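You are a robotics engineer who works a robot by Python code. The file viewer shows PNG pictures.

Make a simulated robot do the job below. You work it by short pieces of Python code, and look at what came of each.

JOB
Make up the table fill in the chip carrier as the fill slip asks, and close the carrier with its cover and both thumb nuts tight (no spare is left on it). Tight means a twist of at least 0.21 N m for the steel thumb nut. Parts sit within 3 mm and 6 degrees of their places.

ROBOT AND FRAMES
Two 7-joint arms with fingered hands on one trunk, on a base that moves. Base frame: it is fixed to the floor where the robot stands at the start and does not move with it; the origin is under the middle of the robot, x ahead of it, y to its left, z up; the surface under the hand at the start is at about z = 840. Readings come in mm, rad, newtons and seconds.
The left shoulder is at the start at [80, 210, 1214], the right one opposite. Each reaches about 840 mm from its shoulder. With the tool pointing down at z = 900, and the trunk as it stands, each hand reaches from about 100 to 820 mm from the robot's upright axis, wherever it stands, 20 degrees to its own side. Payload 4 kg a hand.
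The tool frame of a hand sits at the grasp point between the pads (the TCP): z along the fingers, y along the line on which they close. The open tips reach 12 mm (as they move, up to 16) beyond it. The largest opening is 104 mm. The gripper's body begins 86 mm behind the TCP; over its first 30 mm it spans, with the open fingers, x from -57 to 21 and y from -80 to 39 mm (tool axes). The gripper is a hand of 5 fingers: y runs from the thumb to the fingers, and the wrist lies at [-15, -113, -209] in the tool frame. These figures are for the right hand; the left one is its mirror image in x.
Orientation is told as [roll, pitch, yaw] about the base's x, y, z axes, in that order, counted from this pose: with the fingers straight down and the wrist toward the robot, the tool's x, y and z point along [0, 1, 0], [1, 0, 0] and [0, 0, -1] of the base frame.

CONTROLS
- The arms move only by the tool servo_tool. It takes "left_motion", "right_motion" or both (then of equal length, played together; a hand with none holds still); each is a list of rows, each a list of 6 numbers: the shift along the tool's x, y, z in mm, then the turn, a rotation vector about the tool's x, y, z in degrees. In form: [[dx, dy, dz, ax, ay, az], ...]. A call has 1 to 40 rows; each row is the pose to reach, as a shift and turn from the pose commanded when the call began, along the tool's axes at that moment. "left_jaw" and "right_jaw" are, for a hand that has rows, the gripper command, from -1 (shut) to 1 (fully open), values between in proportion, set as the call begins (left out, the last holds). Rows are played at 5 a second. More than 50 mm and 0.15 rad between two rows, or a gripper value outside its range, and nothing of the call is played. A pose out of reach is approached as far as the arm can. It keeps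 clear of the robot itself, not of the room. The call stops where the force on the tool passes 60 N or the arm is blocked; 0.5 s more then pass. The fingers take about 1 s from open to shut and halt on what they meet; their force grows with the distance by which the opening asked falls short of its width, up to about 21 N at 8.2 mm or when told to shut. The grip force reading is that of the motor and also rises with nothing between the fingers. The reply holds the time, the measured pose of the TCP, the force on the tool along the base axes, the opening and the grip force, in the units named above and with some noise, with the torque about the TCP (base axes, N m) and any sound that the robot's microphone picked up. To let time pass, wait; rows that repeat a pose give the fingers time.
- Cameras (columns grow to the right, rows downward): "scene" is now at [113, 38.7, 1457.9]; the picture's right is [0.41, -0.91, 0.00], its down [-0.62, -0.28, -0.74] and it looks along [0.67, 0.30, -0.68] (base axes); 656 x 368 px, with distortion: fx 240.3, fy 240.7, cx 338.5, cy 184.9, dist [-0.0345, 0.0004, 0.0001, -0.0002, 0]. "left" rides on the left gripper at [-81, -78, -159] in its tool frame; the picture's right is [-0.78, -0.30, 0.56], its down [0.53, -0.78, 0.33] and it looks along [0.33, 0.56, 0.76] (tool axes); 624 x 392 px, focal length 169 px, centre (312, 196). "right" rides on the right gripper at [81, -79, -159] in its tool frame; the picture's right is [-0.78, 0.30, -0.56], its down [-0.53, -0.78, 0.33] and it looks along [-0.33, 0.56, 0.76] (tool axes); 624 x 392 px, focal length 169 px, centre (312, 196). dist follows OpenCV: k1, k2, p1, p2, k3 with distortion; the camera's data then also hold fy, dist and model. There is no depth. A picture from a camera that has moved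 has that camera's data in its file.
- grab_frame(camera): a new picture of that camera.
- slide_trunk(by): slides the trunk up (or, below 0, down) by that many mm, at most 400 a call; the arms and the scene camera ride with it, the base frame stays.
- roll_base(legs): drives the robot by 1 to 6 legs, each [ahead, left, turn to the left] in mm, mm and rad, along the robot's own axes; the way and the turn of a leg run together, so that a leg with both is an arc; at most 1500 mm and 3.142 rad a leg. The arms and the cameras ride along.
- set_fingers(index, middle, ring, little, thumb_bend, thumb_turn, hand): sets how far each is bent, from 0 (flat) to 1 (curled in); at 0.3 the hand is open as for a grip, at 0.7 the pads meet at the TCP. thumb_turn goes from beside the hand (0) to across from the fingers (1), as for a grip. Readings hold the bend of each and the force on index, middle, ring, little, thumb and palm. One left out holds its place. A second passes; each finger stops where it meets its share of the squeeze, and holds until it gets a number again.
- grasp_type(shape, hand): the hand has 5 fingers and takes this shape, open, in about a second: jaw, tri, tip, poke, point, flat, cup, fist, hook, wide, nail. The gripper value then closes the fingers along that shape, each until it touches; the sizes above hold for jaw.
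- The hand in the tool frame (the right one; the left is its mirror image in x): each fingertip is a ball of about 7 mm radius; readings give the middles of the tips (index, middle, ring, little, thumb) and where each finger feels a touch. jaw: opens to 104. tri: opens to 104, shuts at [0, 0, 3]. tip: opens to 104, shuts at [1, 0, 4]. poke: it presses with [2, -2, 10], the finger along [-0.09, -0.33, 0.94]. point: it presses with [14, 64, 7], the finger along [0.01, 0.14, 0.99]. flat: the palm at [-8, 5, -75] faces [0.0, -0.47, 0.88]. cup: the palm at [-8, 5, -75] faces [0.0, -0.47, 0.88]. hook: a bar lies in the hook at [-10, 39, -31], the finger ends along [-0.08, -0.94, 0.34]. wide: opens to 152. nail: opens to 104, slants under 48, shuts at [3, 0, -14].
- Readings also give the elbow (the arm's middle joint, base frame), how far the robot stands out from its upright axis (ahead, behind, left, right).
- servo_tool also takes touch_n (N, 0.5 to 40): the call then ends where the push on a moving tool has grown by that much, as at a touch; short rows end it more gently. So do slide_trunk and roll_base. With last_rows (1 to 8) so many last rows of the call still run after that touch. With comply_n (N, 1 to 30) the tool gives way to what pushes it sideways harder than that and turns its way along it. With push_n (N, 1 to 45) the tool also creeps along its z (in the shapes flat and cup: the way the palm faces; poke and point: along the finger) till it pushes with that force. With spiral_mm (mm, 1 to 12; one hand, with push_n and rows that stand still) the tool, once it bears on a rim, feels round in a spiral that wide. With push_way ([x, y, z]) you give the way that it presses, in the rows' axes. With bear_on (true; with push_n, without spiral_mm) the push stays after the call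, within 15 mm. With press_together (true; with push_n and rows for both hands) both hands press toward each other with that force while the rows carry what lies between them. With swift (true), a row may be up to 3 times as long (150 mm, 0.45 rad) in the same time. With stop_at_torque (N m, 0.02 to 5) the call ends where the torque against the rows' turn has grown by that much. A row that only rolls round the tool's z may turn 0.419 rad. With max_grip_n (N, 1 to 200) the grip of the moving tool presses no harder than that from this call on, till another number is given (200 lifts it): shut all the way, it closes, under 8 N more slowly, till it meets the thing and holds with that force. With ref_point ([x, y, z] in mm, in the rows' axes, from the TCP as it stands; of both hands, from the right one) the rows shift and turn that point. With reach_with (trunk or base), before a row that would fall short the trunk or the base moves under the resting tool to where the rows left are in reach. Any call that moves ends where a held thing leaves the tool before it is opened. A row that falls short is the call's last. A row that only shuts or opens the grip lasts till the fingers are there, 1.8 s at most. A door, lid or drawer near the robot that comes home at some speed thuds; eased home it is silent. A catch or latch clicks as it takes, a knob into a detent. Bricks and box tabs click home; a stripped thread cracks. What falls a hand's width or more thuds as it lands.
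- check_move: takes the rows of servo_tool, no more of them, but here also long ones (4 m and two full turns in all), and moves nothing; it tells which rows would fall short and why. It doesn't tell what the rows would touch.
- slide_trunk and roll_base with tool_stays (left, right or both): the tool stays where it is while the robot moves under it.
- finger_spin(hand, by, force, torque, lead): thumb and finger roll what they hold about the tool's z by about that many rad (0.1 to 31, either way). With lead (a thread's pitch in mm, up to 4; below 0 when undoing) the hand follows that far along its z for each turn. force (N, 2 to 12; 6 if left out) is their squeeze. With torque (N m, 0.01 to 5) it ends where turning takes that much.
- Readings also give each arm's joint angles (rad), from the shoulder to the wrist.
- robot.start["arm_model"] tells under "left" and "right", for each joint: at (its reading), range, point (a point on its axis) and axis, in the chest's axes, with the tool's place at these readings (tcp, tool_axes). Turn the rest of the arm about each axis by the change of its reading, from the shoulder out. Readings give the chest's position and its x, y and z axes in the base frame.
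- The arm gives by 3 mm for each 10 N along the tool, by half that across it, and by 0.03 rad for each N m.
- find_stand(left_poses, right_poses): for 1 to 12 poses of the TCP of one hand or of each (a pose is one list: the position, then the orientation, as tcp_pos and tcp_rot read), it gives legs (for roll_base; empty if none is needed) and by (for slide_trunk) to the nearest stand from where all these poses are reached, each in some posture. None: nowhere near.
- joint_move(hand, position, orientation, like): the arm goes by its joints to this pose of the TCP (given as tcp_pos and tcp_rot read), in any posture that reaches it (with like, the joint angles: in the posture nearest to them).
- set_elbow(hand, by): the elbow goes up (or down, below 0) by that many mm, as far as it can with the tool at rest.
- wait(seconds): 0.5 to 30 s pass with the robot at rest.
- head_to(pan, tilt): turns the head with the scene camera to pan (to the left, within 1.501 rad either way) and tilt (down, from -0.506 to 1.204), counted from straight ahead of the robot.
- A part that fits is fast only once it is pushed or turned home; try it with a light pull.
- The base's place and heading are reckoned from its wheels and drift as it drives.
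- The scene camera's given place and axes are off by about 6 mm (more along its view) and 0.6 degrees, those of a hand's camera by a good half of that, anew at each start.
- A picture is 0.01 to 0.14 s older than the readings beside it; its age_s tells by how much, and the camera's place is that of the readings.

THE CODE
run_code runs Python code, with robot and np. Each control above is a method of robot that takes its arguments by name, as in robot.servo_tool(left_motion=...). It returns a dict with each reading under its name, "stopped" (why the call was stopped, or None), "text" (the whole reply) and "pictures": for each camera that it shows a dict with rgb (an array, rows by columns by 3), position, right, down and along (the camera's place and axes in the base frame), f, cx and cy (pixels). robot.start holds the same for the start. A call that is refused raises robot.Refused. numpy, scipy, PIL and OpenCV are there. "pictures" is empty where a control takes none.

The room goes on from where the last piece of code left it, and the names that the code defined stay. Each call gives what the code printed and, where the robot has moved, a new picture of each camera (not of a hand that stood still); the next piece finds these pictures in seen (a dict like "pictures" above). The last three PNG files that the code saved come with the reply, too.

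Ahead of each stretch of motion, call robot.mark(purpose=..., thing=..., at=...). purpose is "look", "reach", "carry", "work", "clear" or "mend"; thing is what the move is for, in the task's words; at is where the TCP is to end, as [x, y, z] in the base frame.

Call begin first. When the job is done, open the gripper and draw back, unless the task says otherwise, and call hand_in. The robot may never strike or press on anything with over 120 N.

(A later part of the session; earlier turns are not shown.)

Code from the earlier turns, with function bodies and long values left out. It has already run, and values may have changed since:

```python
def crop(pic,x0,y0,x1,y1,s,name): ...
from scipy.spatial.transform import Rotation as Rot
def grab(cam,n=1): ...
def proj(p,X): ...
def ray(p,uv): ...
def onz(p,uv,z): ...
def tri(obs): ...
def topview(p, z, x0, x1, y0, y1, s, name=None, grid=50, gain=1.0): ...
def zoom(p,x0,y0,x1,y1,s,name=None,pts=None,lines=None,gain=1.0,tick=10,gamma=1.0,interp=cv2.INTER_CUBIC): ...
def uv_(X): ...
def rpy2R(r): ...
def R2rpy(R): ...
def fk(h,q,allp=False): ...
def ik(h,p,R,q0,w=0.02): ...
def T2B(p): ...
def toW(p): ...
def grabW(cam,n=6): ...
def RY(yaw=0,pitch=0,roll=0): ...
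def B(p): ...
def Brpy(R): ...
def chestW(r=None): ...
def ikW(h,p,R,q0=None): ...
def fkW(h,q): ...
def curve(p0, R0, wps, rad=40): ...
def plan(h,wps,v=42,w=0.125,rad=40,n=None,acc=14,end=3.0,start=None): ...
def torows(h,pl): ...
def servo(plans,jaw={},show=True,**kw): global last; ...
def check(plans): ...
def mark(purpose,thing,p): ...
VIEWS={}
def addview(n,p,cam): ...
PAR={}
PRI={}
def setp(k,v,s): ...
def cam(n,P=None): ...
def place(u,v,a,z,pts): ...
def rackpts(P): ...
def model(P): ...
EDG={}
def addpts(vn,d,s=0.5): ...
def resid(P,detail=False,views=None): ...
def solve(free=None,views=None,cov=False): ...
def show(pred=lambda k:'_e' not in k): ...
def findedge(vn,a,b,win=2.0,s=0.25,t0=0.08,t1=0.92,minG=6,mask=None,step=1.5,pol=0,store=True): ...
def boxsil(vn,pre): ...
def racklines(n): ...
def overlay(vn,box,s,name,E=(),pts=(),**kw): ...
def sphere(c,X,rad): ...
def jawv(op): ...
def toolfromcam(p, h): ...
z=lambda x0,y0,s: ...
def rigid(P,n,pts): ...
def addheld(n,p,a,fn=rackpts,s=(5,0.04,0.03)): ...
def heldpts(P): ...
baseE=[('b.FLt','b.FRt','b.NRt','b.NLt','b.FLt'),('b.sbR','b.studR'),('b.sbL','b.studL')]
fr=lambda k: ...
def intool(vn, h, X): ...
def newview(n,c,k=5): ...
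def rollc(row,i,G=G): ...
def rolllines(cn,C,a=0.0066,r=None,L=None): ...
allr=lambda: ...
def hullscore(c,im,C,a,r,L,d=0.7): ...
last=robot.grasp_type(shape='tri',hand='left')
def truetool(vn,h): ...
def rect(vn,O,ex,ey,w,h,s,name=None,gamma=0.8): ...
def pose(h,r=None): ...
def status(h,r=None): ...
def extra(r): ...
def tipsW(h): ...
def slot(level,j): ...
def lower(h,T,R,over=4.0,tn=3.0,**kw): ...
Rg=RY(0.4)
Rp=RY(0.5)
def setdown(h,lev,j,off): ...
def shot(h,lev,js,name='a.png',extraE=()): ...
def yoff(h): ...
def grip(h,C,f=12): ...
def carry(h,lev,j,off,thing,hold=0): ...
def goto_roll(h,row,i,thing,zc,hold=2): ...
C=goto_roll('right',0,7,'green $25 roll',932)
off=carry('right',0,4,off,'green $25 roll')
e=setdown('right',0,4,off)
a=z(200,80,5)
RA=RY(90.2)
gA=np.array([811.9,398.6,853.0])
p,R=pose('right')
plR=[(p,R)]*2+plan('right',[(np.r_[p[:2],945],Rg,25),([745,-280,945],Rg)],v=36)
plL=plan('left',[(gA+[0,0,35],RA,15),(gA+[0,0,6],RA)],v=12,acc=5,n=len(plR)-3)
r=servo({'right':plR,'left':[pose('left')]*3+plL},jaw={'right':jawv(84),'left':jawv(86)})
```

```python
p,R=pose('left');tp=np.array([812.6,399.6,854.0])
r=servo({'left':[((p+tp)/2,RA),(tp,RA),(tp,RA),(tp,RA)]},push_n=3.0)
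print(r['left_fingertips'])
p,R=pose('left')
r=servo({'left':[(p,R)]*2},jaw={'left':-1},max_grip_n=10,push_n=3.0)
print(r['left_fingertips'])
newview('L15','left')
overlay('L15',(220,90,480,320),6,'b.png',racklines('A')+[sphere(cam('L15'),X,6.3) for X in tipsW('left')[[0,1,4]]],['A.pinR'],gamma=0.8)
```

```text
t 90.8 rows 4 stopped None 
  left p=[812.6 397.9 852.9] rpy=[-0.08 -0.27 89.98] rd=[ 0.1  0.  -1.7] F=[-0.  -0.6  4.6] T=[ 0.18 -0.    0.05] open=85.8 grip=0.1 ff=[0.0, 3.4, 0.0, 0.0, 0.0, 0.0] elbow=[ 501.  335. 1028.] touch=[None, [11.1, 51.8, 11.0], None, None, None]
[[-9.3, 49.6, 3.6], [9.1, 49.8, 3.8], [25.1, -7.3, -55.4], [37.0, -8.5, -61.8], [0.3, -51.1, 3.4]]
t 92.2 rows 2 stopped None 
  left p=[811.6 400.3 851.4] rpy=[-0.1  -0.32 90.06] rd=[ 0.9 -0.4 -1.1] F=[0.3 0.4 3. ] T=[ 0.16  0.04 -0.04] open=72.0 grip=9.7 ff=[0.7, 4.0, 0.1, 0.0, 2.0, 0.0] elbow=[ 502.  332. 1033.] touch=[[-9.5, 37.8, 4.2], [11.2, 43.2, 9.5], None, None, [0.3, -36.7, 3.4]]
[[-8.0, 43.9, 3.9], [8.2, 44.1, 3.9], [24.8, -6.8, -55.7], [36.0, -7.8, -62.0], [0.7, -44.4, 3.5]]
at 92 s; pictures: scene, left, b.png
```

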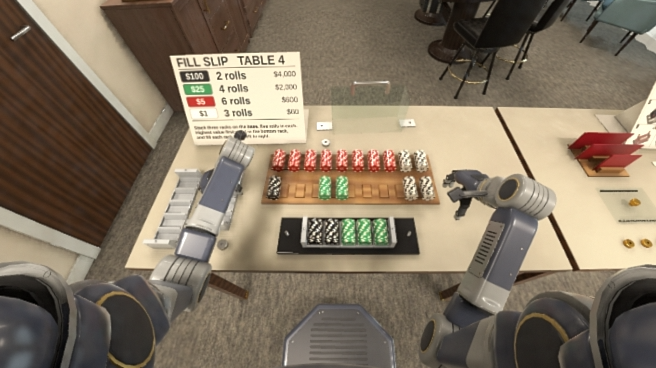

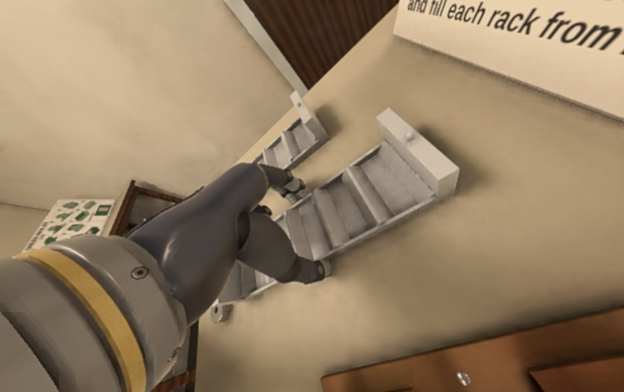

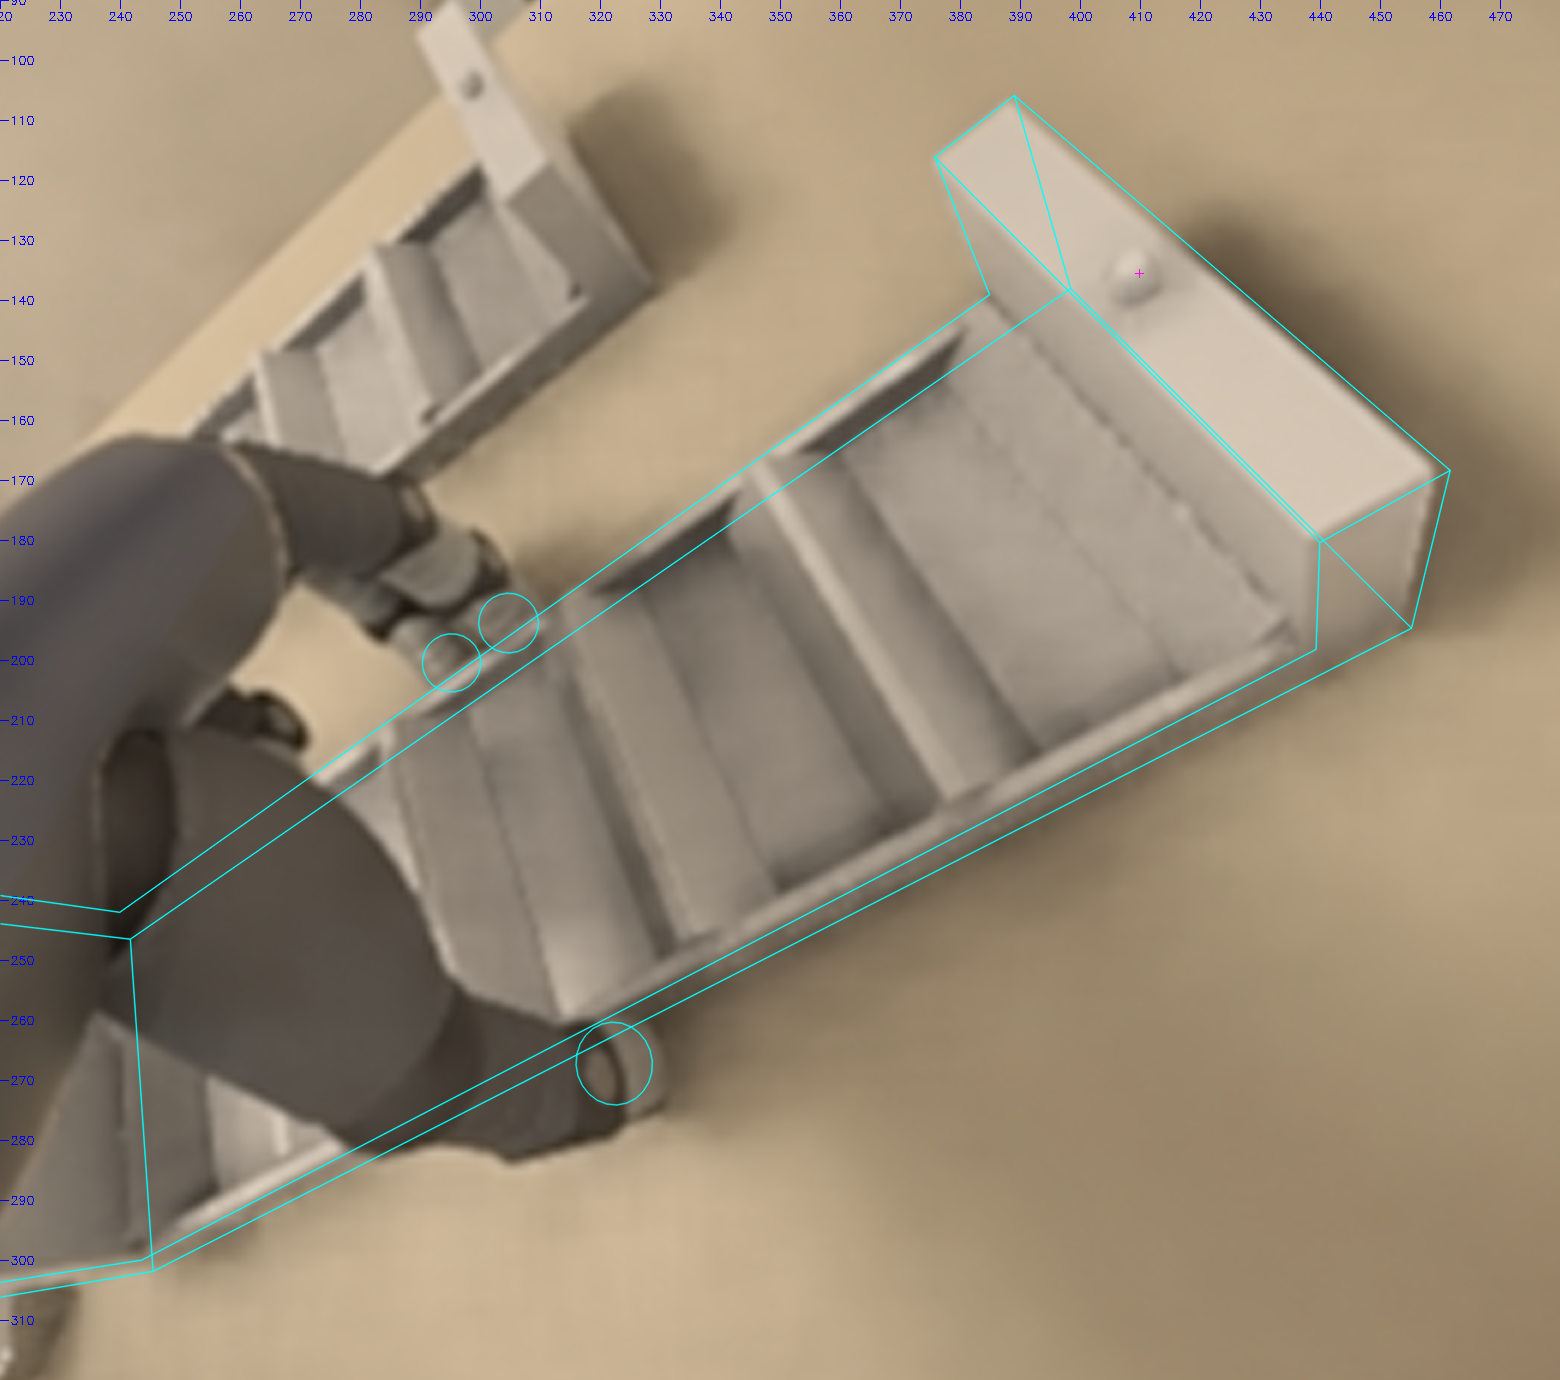

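```python
p,R=pose('left')
mark('carry','second chip rack',p+[0,0,14])
r=servo({'left':[(p+[0,0,0.3],R)]*3+[(p+[0,0,d],R) for d in(3,8,14)]})
print(r['left_fingertips'])
newview('L16','left')
def fitheld(n,vn,h,guess=None,show_=True):
    fr=lambda k:k.startswith(n+'_')
    for win in(3.5,2.0,1.3):
        for k in [k for k in EDG if k[0]==vn and k[1].startswith(n+'.')]: EDG.pop(k)
        for a_,b_ in [('RNot','RFot'),('RNit','RFit'),('RNot','RNit'),('RFot','RFit'),('RNot','RNob')]: findedge(vn,f'{n}.'+a_,f'{n}.'+b_,win=win,minG=4,t0=0.15,t1=0.85)
        findedge(vn,f'{n}.LFis',f'{n}.RFis',win=min(win,2),minG=5,t0=0.62,t1=0.93)
        findedge(vn,f'{n}.LNit',f'{n}.LNis',win=min(win,2),minG=5,t0=0.15,t1=0.9)
        solve(fr,views=[vn])
    M=model(PAR)
    print(vn,'sides',[intool(vn,h,(M[f'{n}.L{f}ob']+M[f'{n}.R{f}ob'])/2).round(1) for f in 'NF'],'ends',[intool(vn,h,M[f'{n}.hole{e}']).round(1) for e in 'LR'])
for n,vn,dz in(('H15','L15',0),('H16','L16',13)):
    addheld(n,[812.0,399.5,842.5+dz],np.radians(90.2),s=(3,0.02,0.02));fitheld(n,vn,'left')
overlay('L16',(220,90,480,320),6,'b.png',racklines('H16'),['H16.pinR'],gamma=0.8)
zoom(VIEWS['L16'],220,90,480,320,6,'a.png',gamma=0.8)
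```

```text
t 93.9 rows 6 stopped None 
  left p=[812.2 399.5 864.1] rpy=[-0.04  0.03 90.05] rd=[ 0.4 -0.5 -0.3] F=[ 0.6 -0.1 -1.8] T=[ 0.01  0.04 -0.03] open=69.2 grip=10.0 ff=[4.6, 5.3, 0.0, 0.0, 9.9, 0.0] elbow=[ 501.  336. 1033.] touch=[[-9.2, 38.3, 4.8], [8.8, 37.9, 3.6], None, None, [-0.4, -36.8, 2.8]]
[[-9.4, 43.3, 3.8], [9.1, 41.6, 3.6], [25.0, -4.8, -66.2], [36.8, -5.0, -70.7], [0.1, -42.8, 3.5]]
L15 sides [array([ -0.6, -38.2,  10. ]), array([-0.3, 37.2, 10.7])] ends [array([120.5,  -1. ,   9.8]), array([-121.4,    0. ,   11. ])]
L16 sides [array([ -1. , -38. ,  10.5]), array([-0.1, 37.4, 11.3])] ends [array([120.4,  -1.6,  13. ]), array([-121.5,    1.1,    8.8])]
at 94 s; pictures: scene, left, b.png, a.png
```

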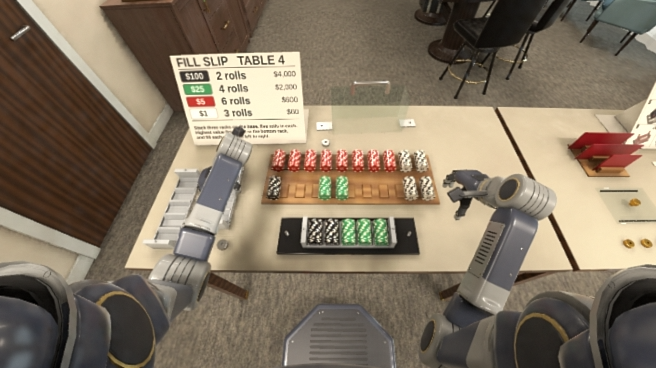

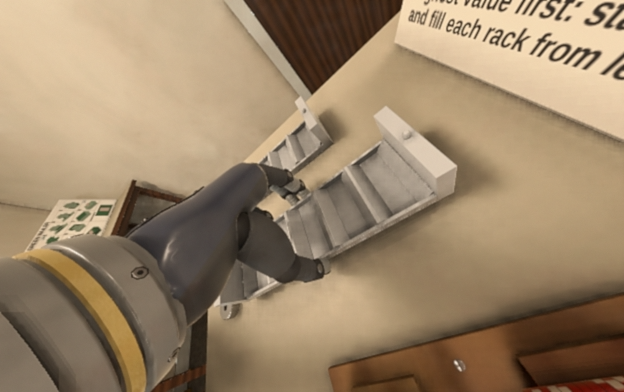

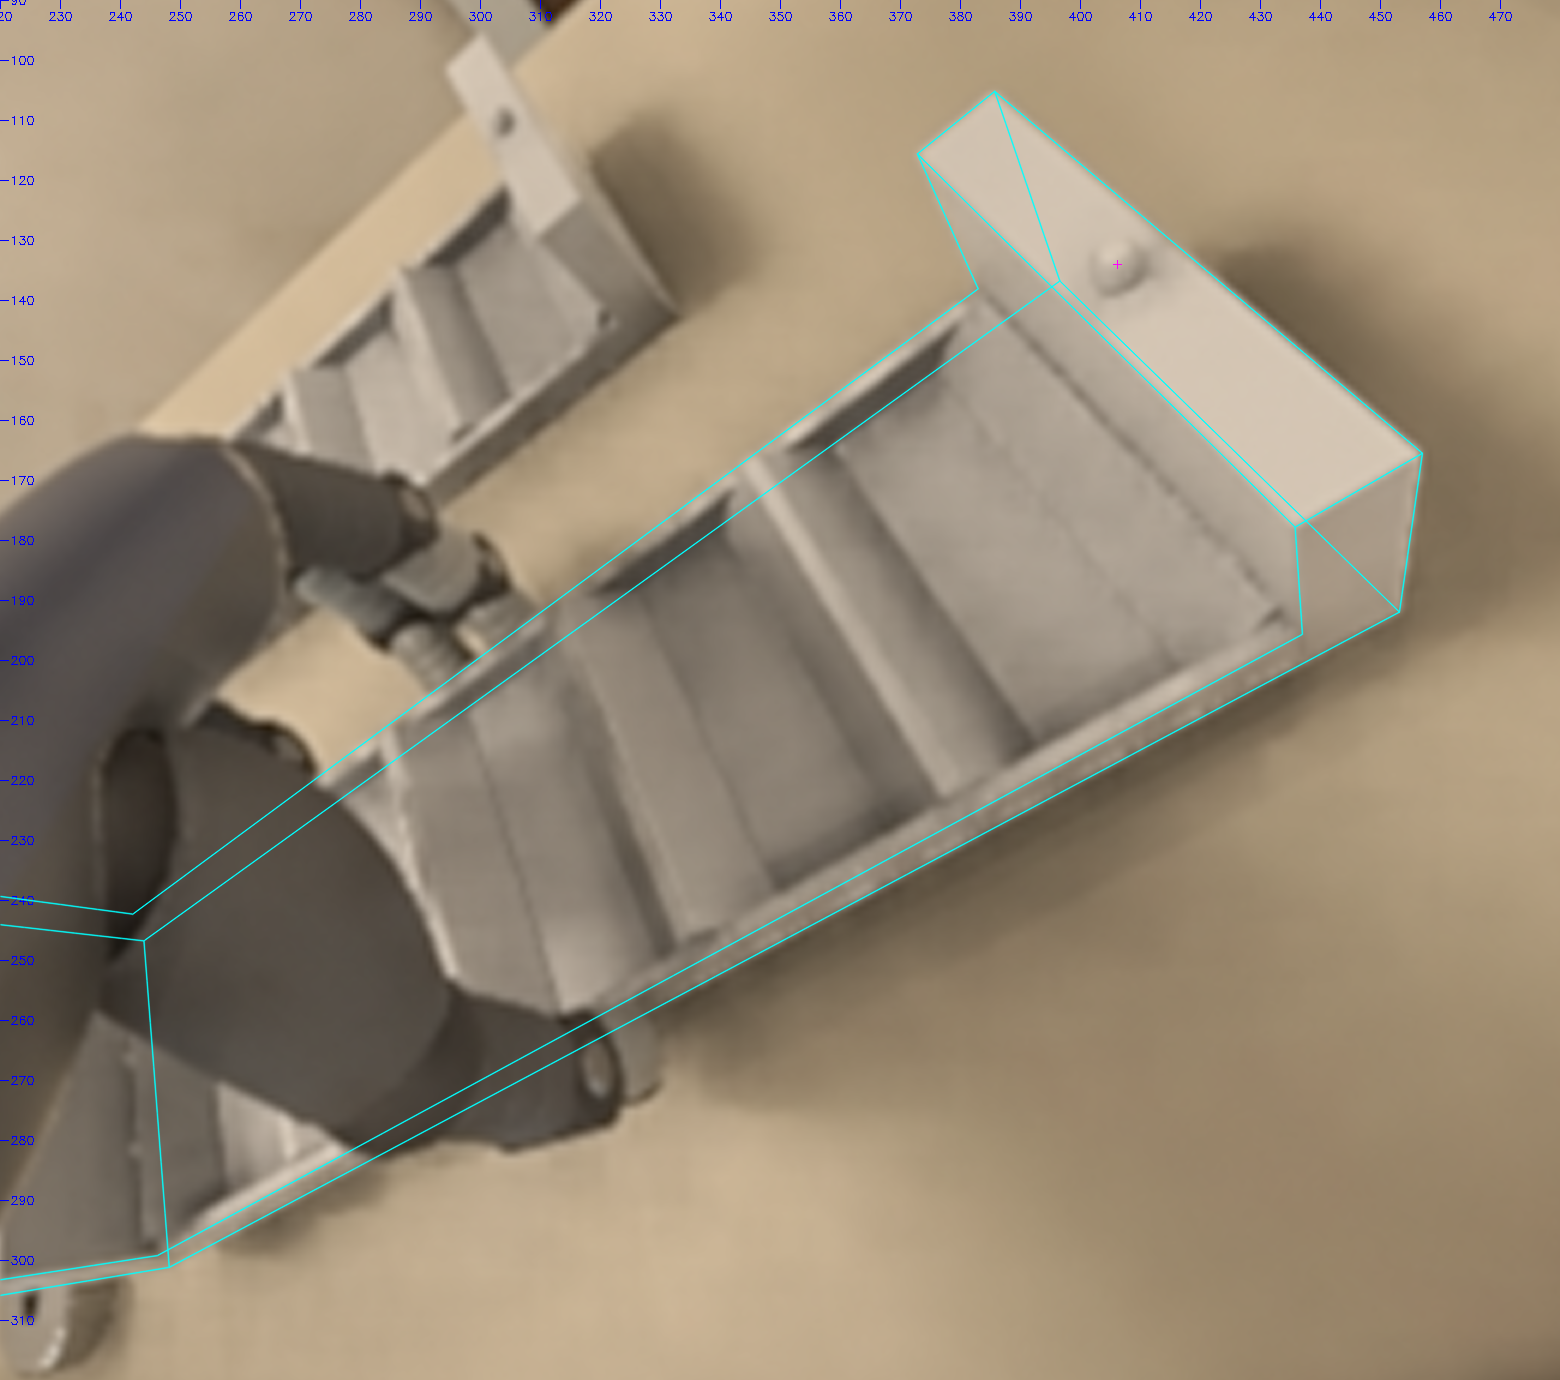

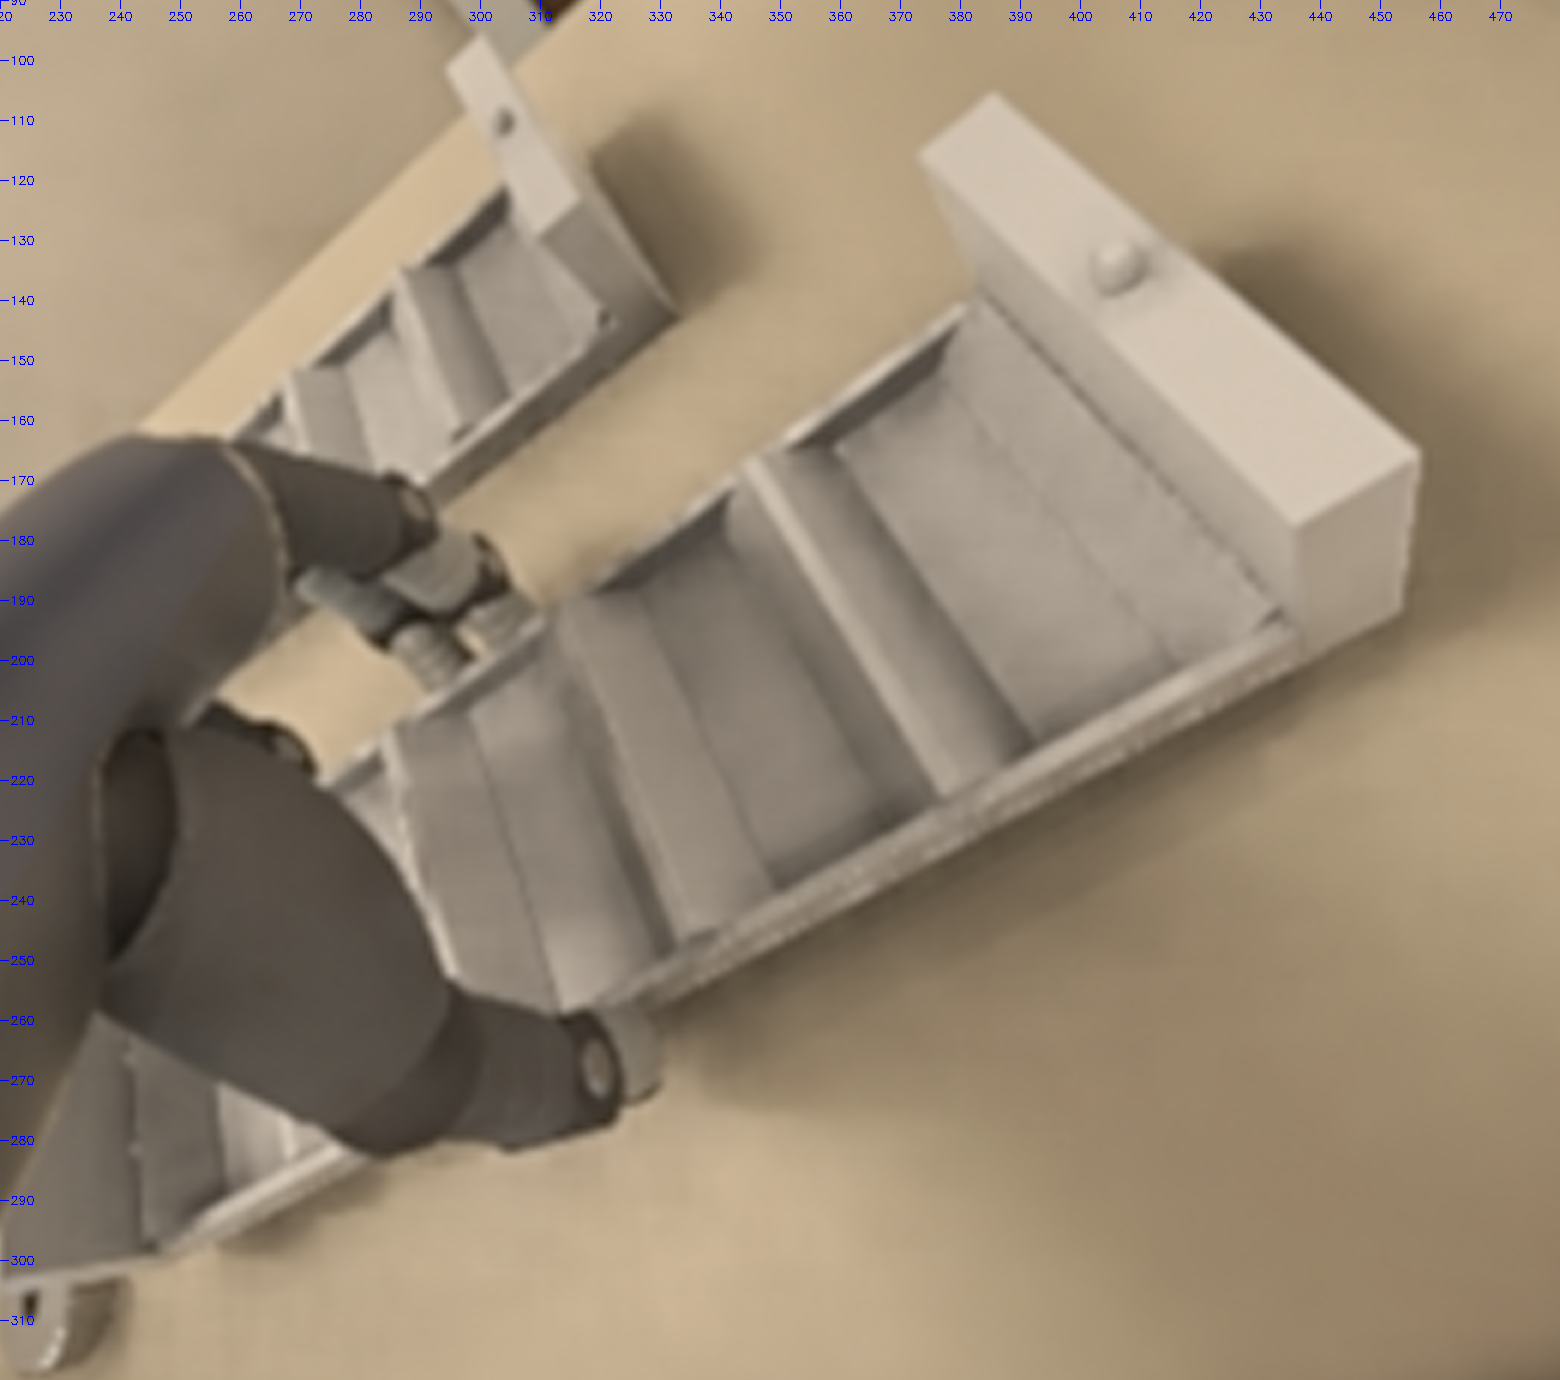

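```python
p,R=pose('left');Rh=RY(-0.1,0,0.9)
mark('carry','second chip rack',[673.4,7.6,910])
pl=plan('left',[(np.r_[p[:2],936],R,35),([740,235,938],RY(38),70),([673.4,45,936],Rh,30),([673.4,7.6,922],Rh)],v=42,w=0.135)
print(len(pl))
r=servo({'left':pl})
print(r['left_fingertips'])
newview('L17','left',3);newview('R17','right',3);newview('S17','scene',3)
p,R=pose('left');addheld('H17',p+[0,-0.5,-11.5],0.009,s=(3,0.02,0.02));fitheld('H17','L17','left');show(lambda k:k.startswith('H17'))
overlay('L17',(220,90,480,320),6,'a.png',racklines('H17')+racklines('H6'),['H17.pinR','H17.holeR','H6.pbR'],gamma=0.8)
overlay('R17',(0,120,220,310),7,'b.png',racklines('H17')+racklines('H6'),['H17.pinR','H17.holeR','H6.pbR'],gamma=0.8)
overlay('S17',(265,195,435,270),9,'c.png',racklines('H17'),['H17.pinL','H17.pinR'],gamma=0.8)
```

```text
18
t 98.6 rows 18 stopped None 
  left p=[677.3   7.2 923.3] rpy=[ 0.78 -0.11  0.07] rd=[-0.6 -2.1 -1.8] F=[-0.6  0.5 -1.6] T=[0. 0. 0.] open=70.0 grip=9.9 ff=[4.5, 5.2, 0.0, 0.0, 9.7, 0.1] elbow=[ 474.  279. 1008.] touch=[[-8.1, 36.9, 4.0], [7.8, 37.2, 4.6], None, None, [0.0, -38.1, 3.1]]
[[-9.1, 42.2, 3.7], [8.0, 42.4, 3.4], [24.9, -4.2, -65.3], [36.8, -5.0, -70.7], [0.1, -42.8, 3.5]]
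L17 sides [array([ -0.7, -38.3,  10.5]), array([-0.7, 37.1, 10.9])] ends [array([120.2,  -0.6,  13.3]), array([-121.6,   -0.6,    8.1])]
H17_u=676.74(0.32)  H17_v=6.60(0.39)  H17_z=912.64(1.10)  H17_a=0.06(0.11)  H17_rx=-0.45(0.35)  H17_ry=0.21(0.36)
at 99 s; pictures: scene, left, a.png, b.png, c.png
```

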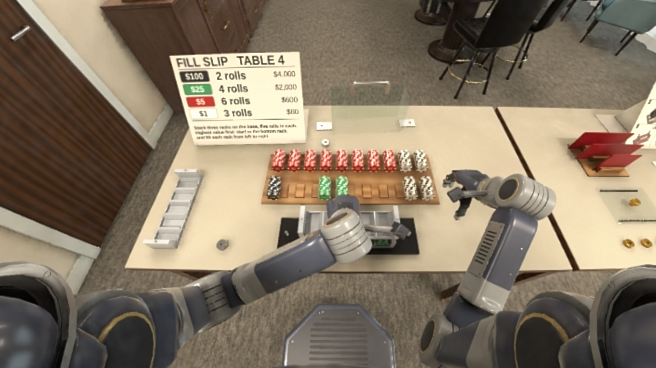

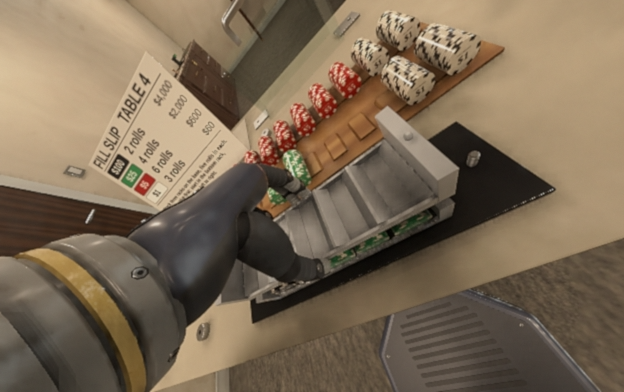

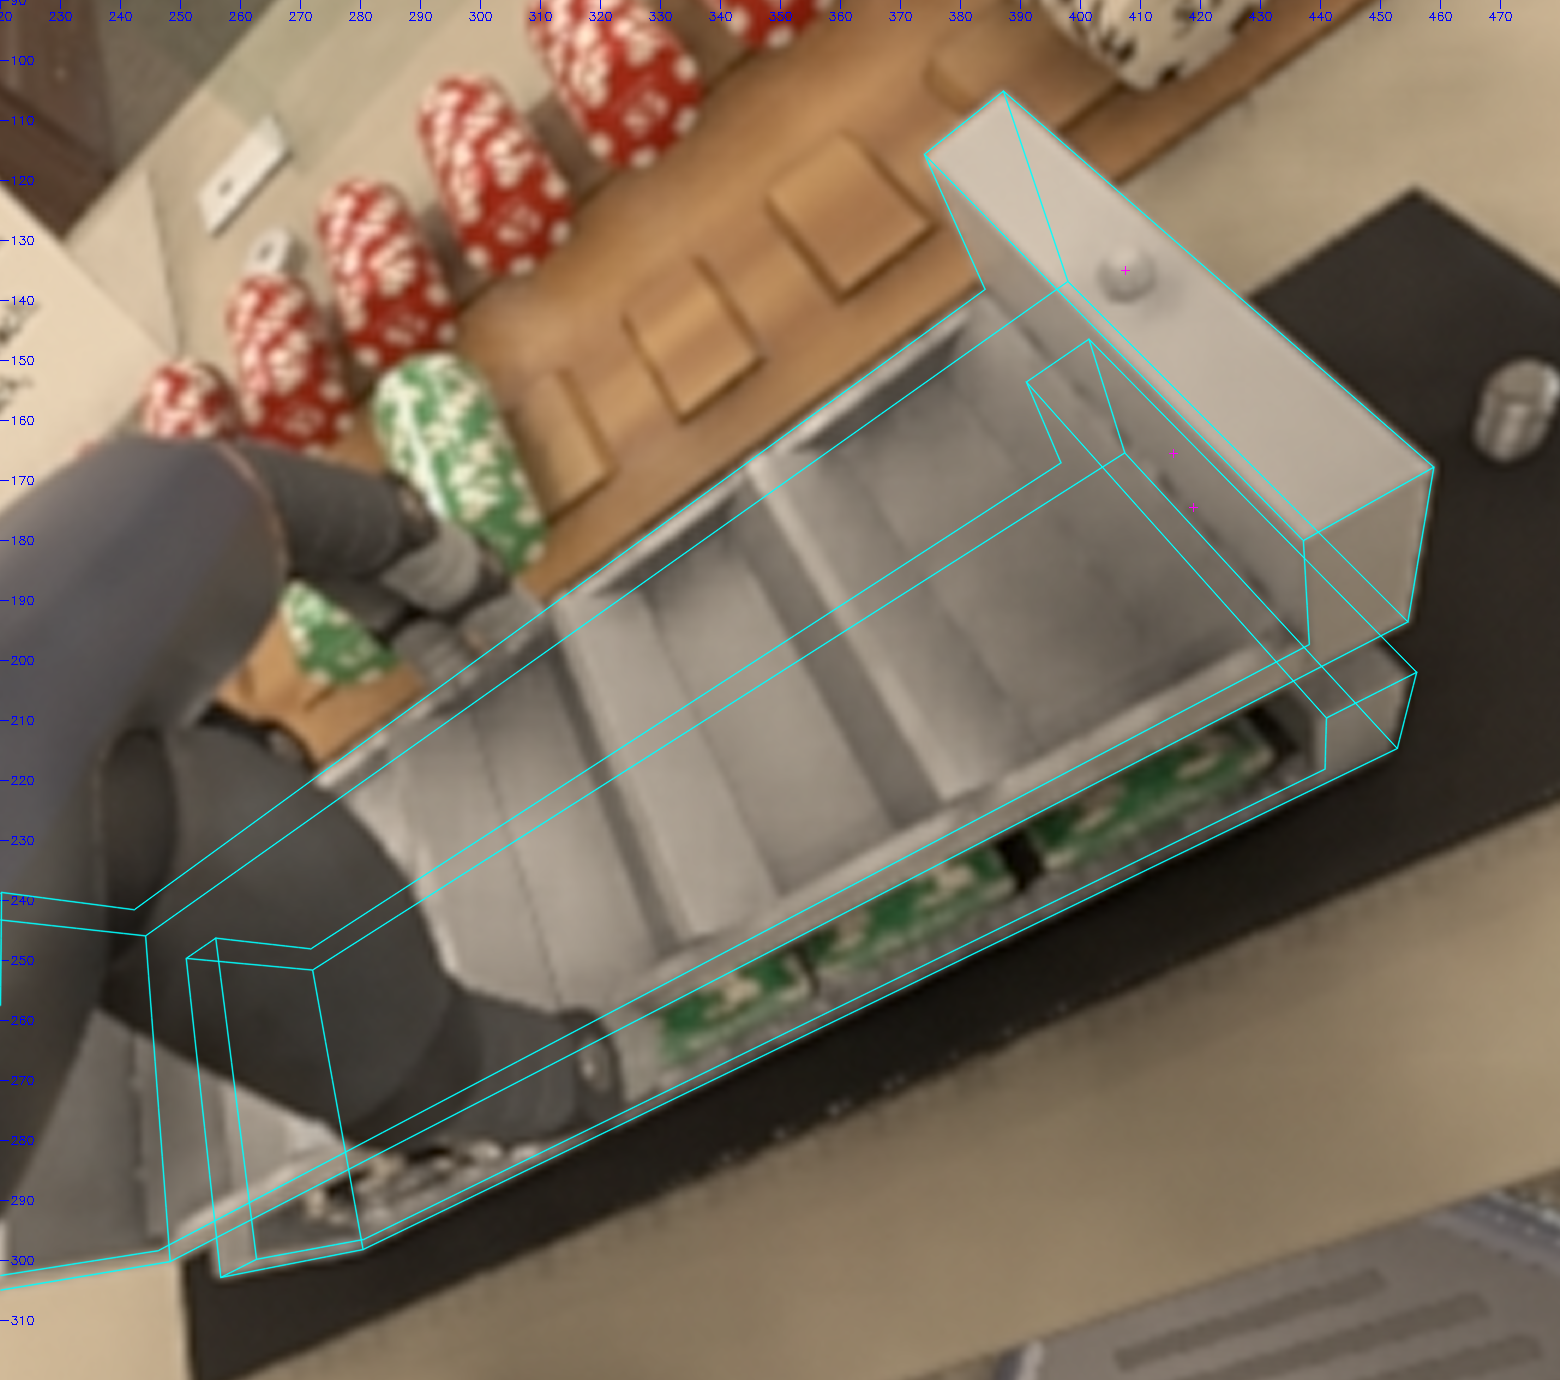

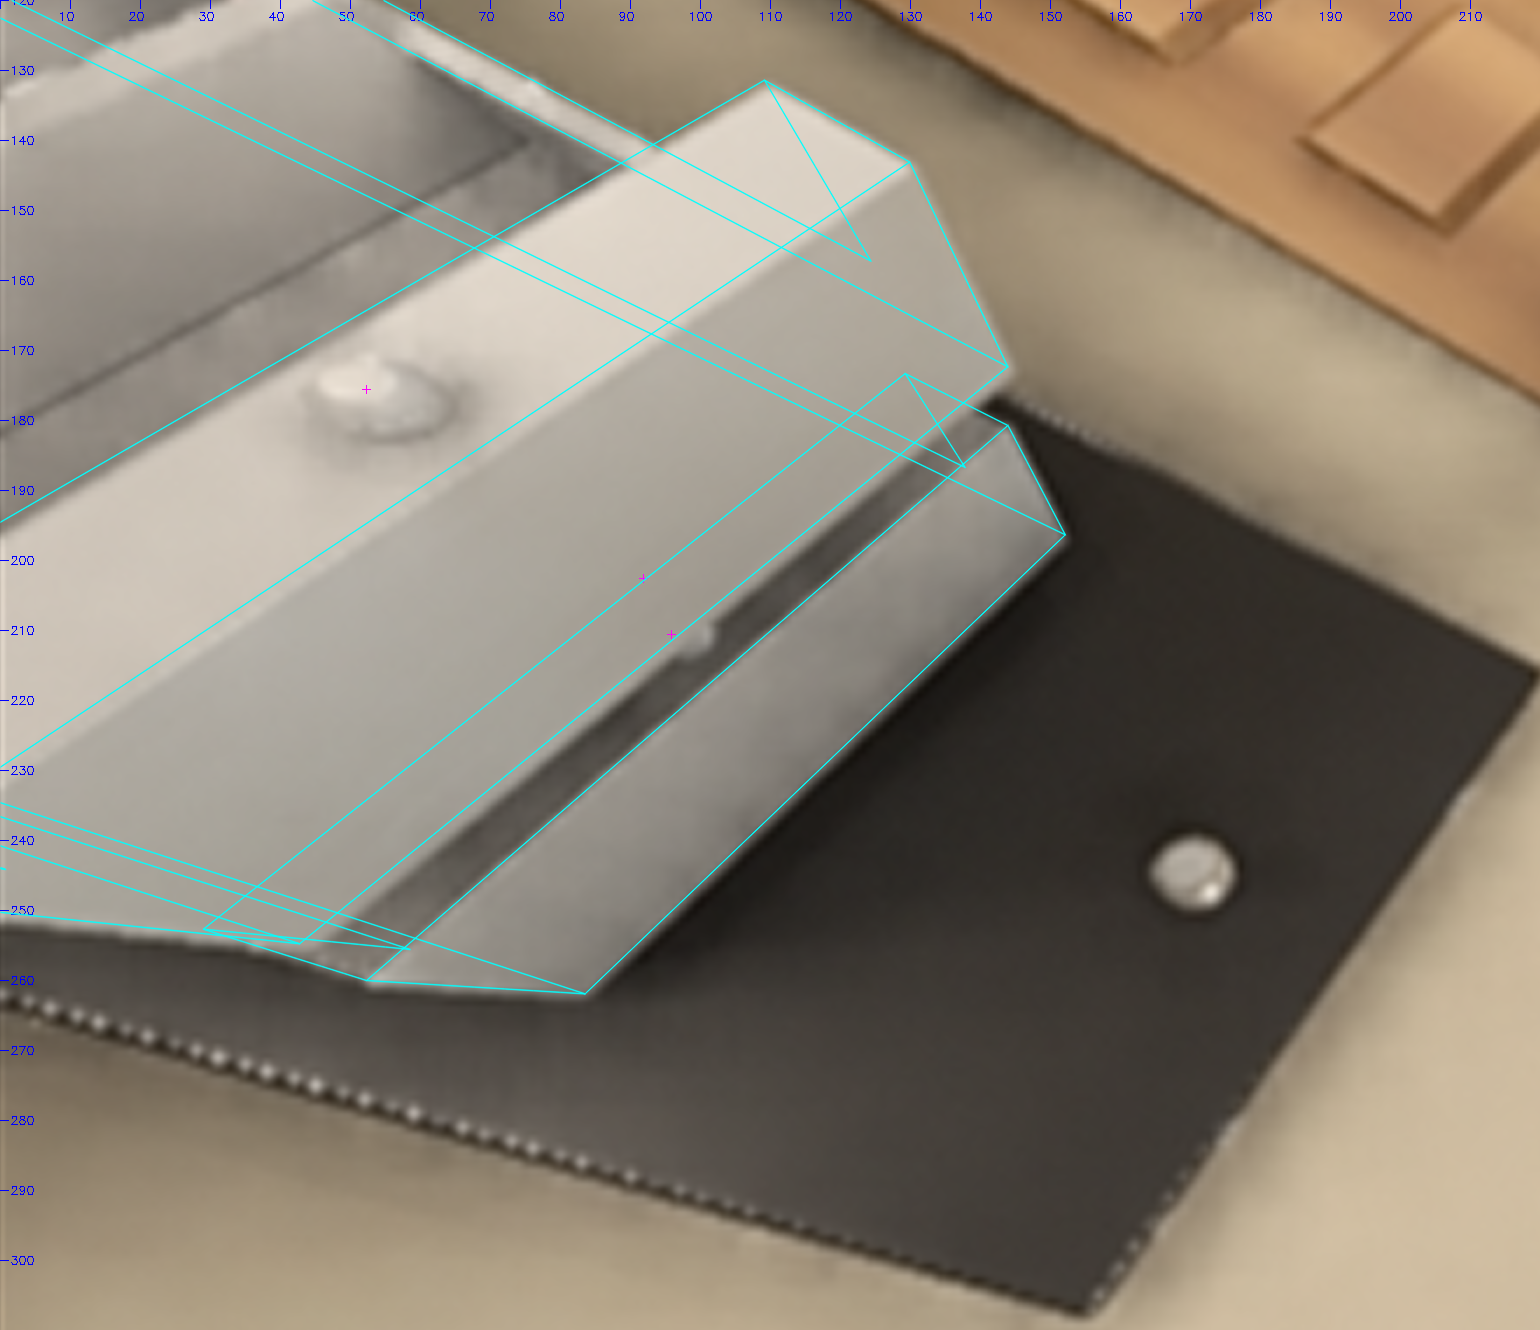

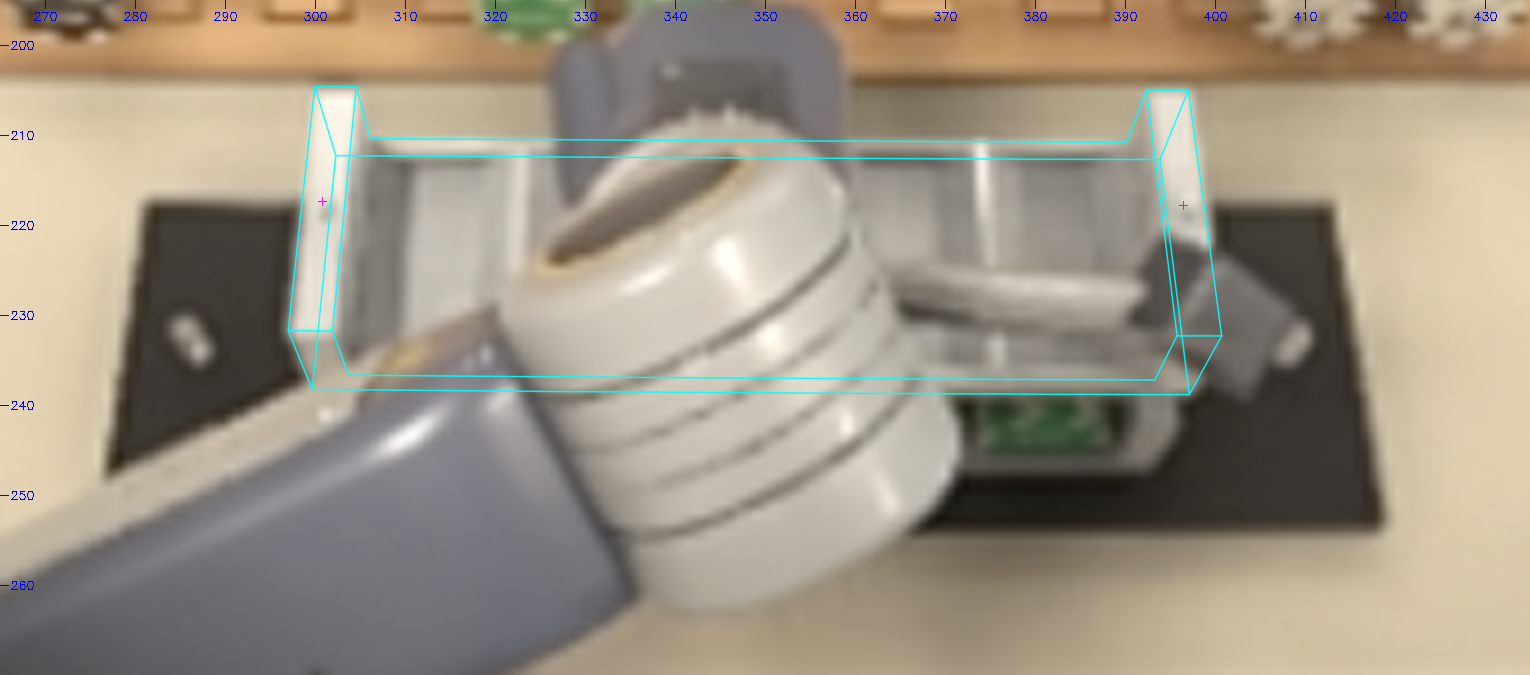

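```python
def E_(vn,n,lst,win=2.0,minG=5,**kw):
    for it in lst:
        k=dict(t0=0.15,t1=0.85);k.update(kw)
        if len(it)>2: k['t0'],k['t1']=it[2:]
        EDG.pop((vn,f'{n}.{it[0]}',f'{n}.{it[1]}'),None)
        findedge(vn,f'{n}.{it[0]}',f'{n}.{it[1]}',win=win,minG=minG,**k)
def fitstack(n,lo,Lv,Rv,Sv):
    for win in(2.8,1.5):
        E_(Rv,n,[('RNot','RFot'),('RNit','RFit'),('RFot','RFit'),('RNob','RFob'),('RFot','RFob'),('RNot','RNob')],win)
        E_(Rv,lo,[('RNot','RFot'),('RNob','RFob'),('RFot','RFob'),('RNot','RNob')],win)
        E_(Rv,'b',[('FRt','NRt'),('FLt','FRt',0.88,0.98)],win,minG=25)
        E_(Lv,n,[('RNot','RFot'),('RNit','RFit'),('RNot','RNit'),('RFot','RFit'),('RNot','RNob'),('LFis','RFis',0.62,0.93),('LNob','RNob',0.6,0.95),('LNot','LNob',0.3,0.9)],min(win,2))
        E_(Lv,lo,[('RNot','RNob'),('LNot','LNob',0.1,0.9)],win)
        E_(Lv,'H6',[('LNob','RNob',0.05,0.95)],win,minG=12)
        E_(Lv,'b',[('FRt','NRt'),('FLt','FRt',0.9,0.98),('FLt','NLt',0.75,0.95)],win,minG=25)
        E_(Sv,n,[('LFot','LFit',0.3,0.7),('LNot','LFot'),('RFot','RFit',0.3,0.7),('RNot','RFot',0.5,0.9)],min(win,1.5),s=0.35)
        E_(Sv,'b',[('FRt','NRt',0.05,0.4),('FLt','NLt',0.05,0.7),('FLt','FRt',0.02,0.1)],min(win,1.5),minG=25)
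        solve(lambda k:k.startswith((n+'_',Lv+'_',Rv+'_',Sv+'_')),views=[Lv,Rv,Sv])
    M=model(PAR);show(lambda k:k.startswith(n+'_'))
    dL=M[n+'.holeL']-M[lo+'.pbL'];dR=M[n+'.holeR']-M[lo+'.pbR'];print('hole-pin L',dL.round(1),'R',dR.round(1))
    for k,e in resid(PAR,True,[Lv,Rv,Sv]).items():
        if abs(e[0])>0.6: print(k,e)
    return dL,dR
dL,dR=fitstack('H17','H6','L17','R17','S17')
print(truetool('L17','left')[0]-pose('left')[0])
```

```text
H17_u=676.71(0.13)  H17_v=5.56(0.12)  H17_z=912.92(0.32)  H17_a=0.09(0.05)  H17_rx=-0.46(0.13)  H17_ry=0.09(0.15)
hole-pin L [ 4.7 -1.3 12.9] R [ 2.9 -1.3 14.8]
[-0.13 -1.    0.43]
at 99 s; pictures: none, as the robot has not moved
```

```python
def corrected(h,dL,dR,gap,span=242.):
    p,R=pose(h);d=(dL+dR)/2
    dyaw=(dL[0]-dR[0])/span;droll=-(dL[2]-dR[2])/span
    return p+np.array([-d[0],-d[1],gap-d[2]]),Rot.from_rotvec([droll,0,dyaw]).as_matrix()@R
tp,Rt=corrected('left',dL,dR,7.0);p,R=pose('left')
r=servo({'left':[(np.r_[tp[:2],p[2]-2],Rt),(np.r_[tp[:2],p[2]-5],Rt),(tp,Rt)]})
print(tp)
def again(n0,n,lo,tag,p0,R0,h='left'):
    Lv,Rv,Sv=newview('L'+tag,'left',3),newview('R'+tag,'right',3),newview('S'+tag,'scene',3)
    p,R=pose(h);D=R@R0.T;c=np.array([PAR[f'{n0}_{k}'] for k in 'uvz']);e=Rot.from_matrix(D@Rot.from_euler('xyz',[PAR[n0+'_rx'],PAR[n0+'_ry'],PAR[n0+'_a']]).as_matrix()).as_euler('xyz')
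    addheld(n,p+D@(c-p0),e[2],s=(3,0.02,0.02));setp(n+'_rx',e[0],0.02);setp(n+'_ry',e[1],0.02)
    return fitstack(n,lo,Lv,Rv,Sv)
dL,dR=again('H17','H18','H6','18',p,R)
overlay('R18',(0,120,220,310),7,'b.png',racklines('H18')+racklines('H6'),['H18.pinR','H18.holeR','H6.pbR'],gamma=0.8)
```

```text
t 99.5 rows 3 stopped None 
  left p=[671.7   7.9 916.5] rpy=[ 1.21 -0.06  0.64] rd=[ 0.3 -0.1 -2. ] F=[ 0.7  0.1 -1.8] T=[ 0.03  0.03 -0.03] open=70.1 grip=10.1 ff=[4.7, 5.2, 0.0, 0.0, 9.9, 0.0] elbow=[ 465.  276. 1006.] touch=[[-8.7, 38.1, 3.5], [8.7, 37.7, 4.0], None, None, [0.2, -37.0, 2.5]]
[673.5    8.45 916.46]
H18_u=672.41(0.13)  H18_v=8.41(0.11)  H18_z=905.58(0.33)  H18_a=0.61(0.06)  H18_rx=0.15(0.14)  H18_ry=0.11(0.16)
hole-pin L [-0.7  1.6  6.8] R [-0.4  1.6  6.2]
at 100 s; pictures: scene, left, b.png
```

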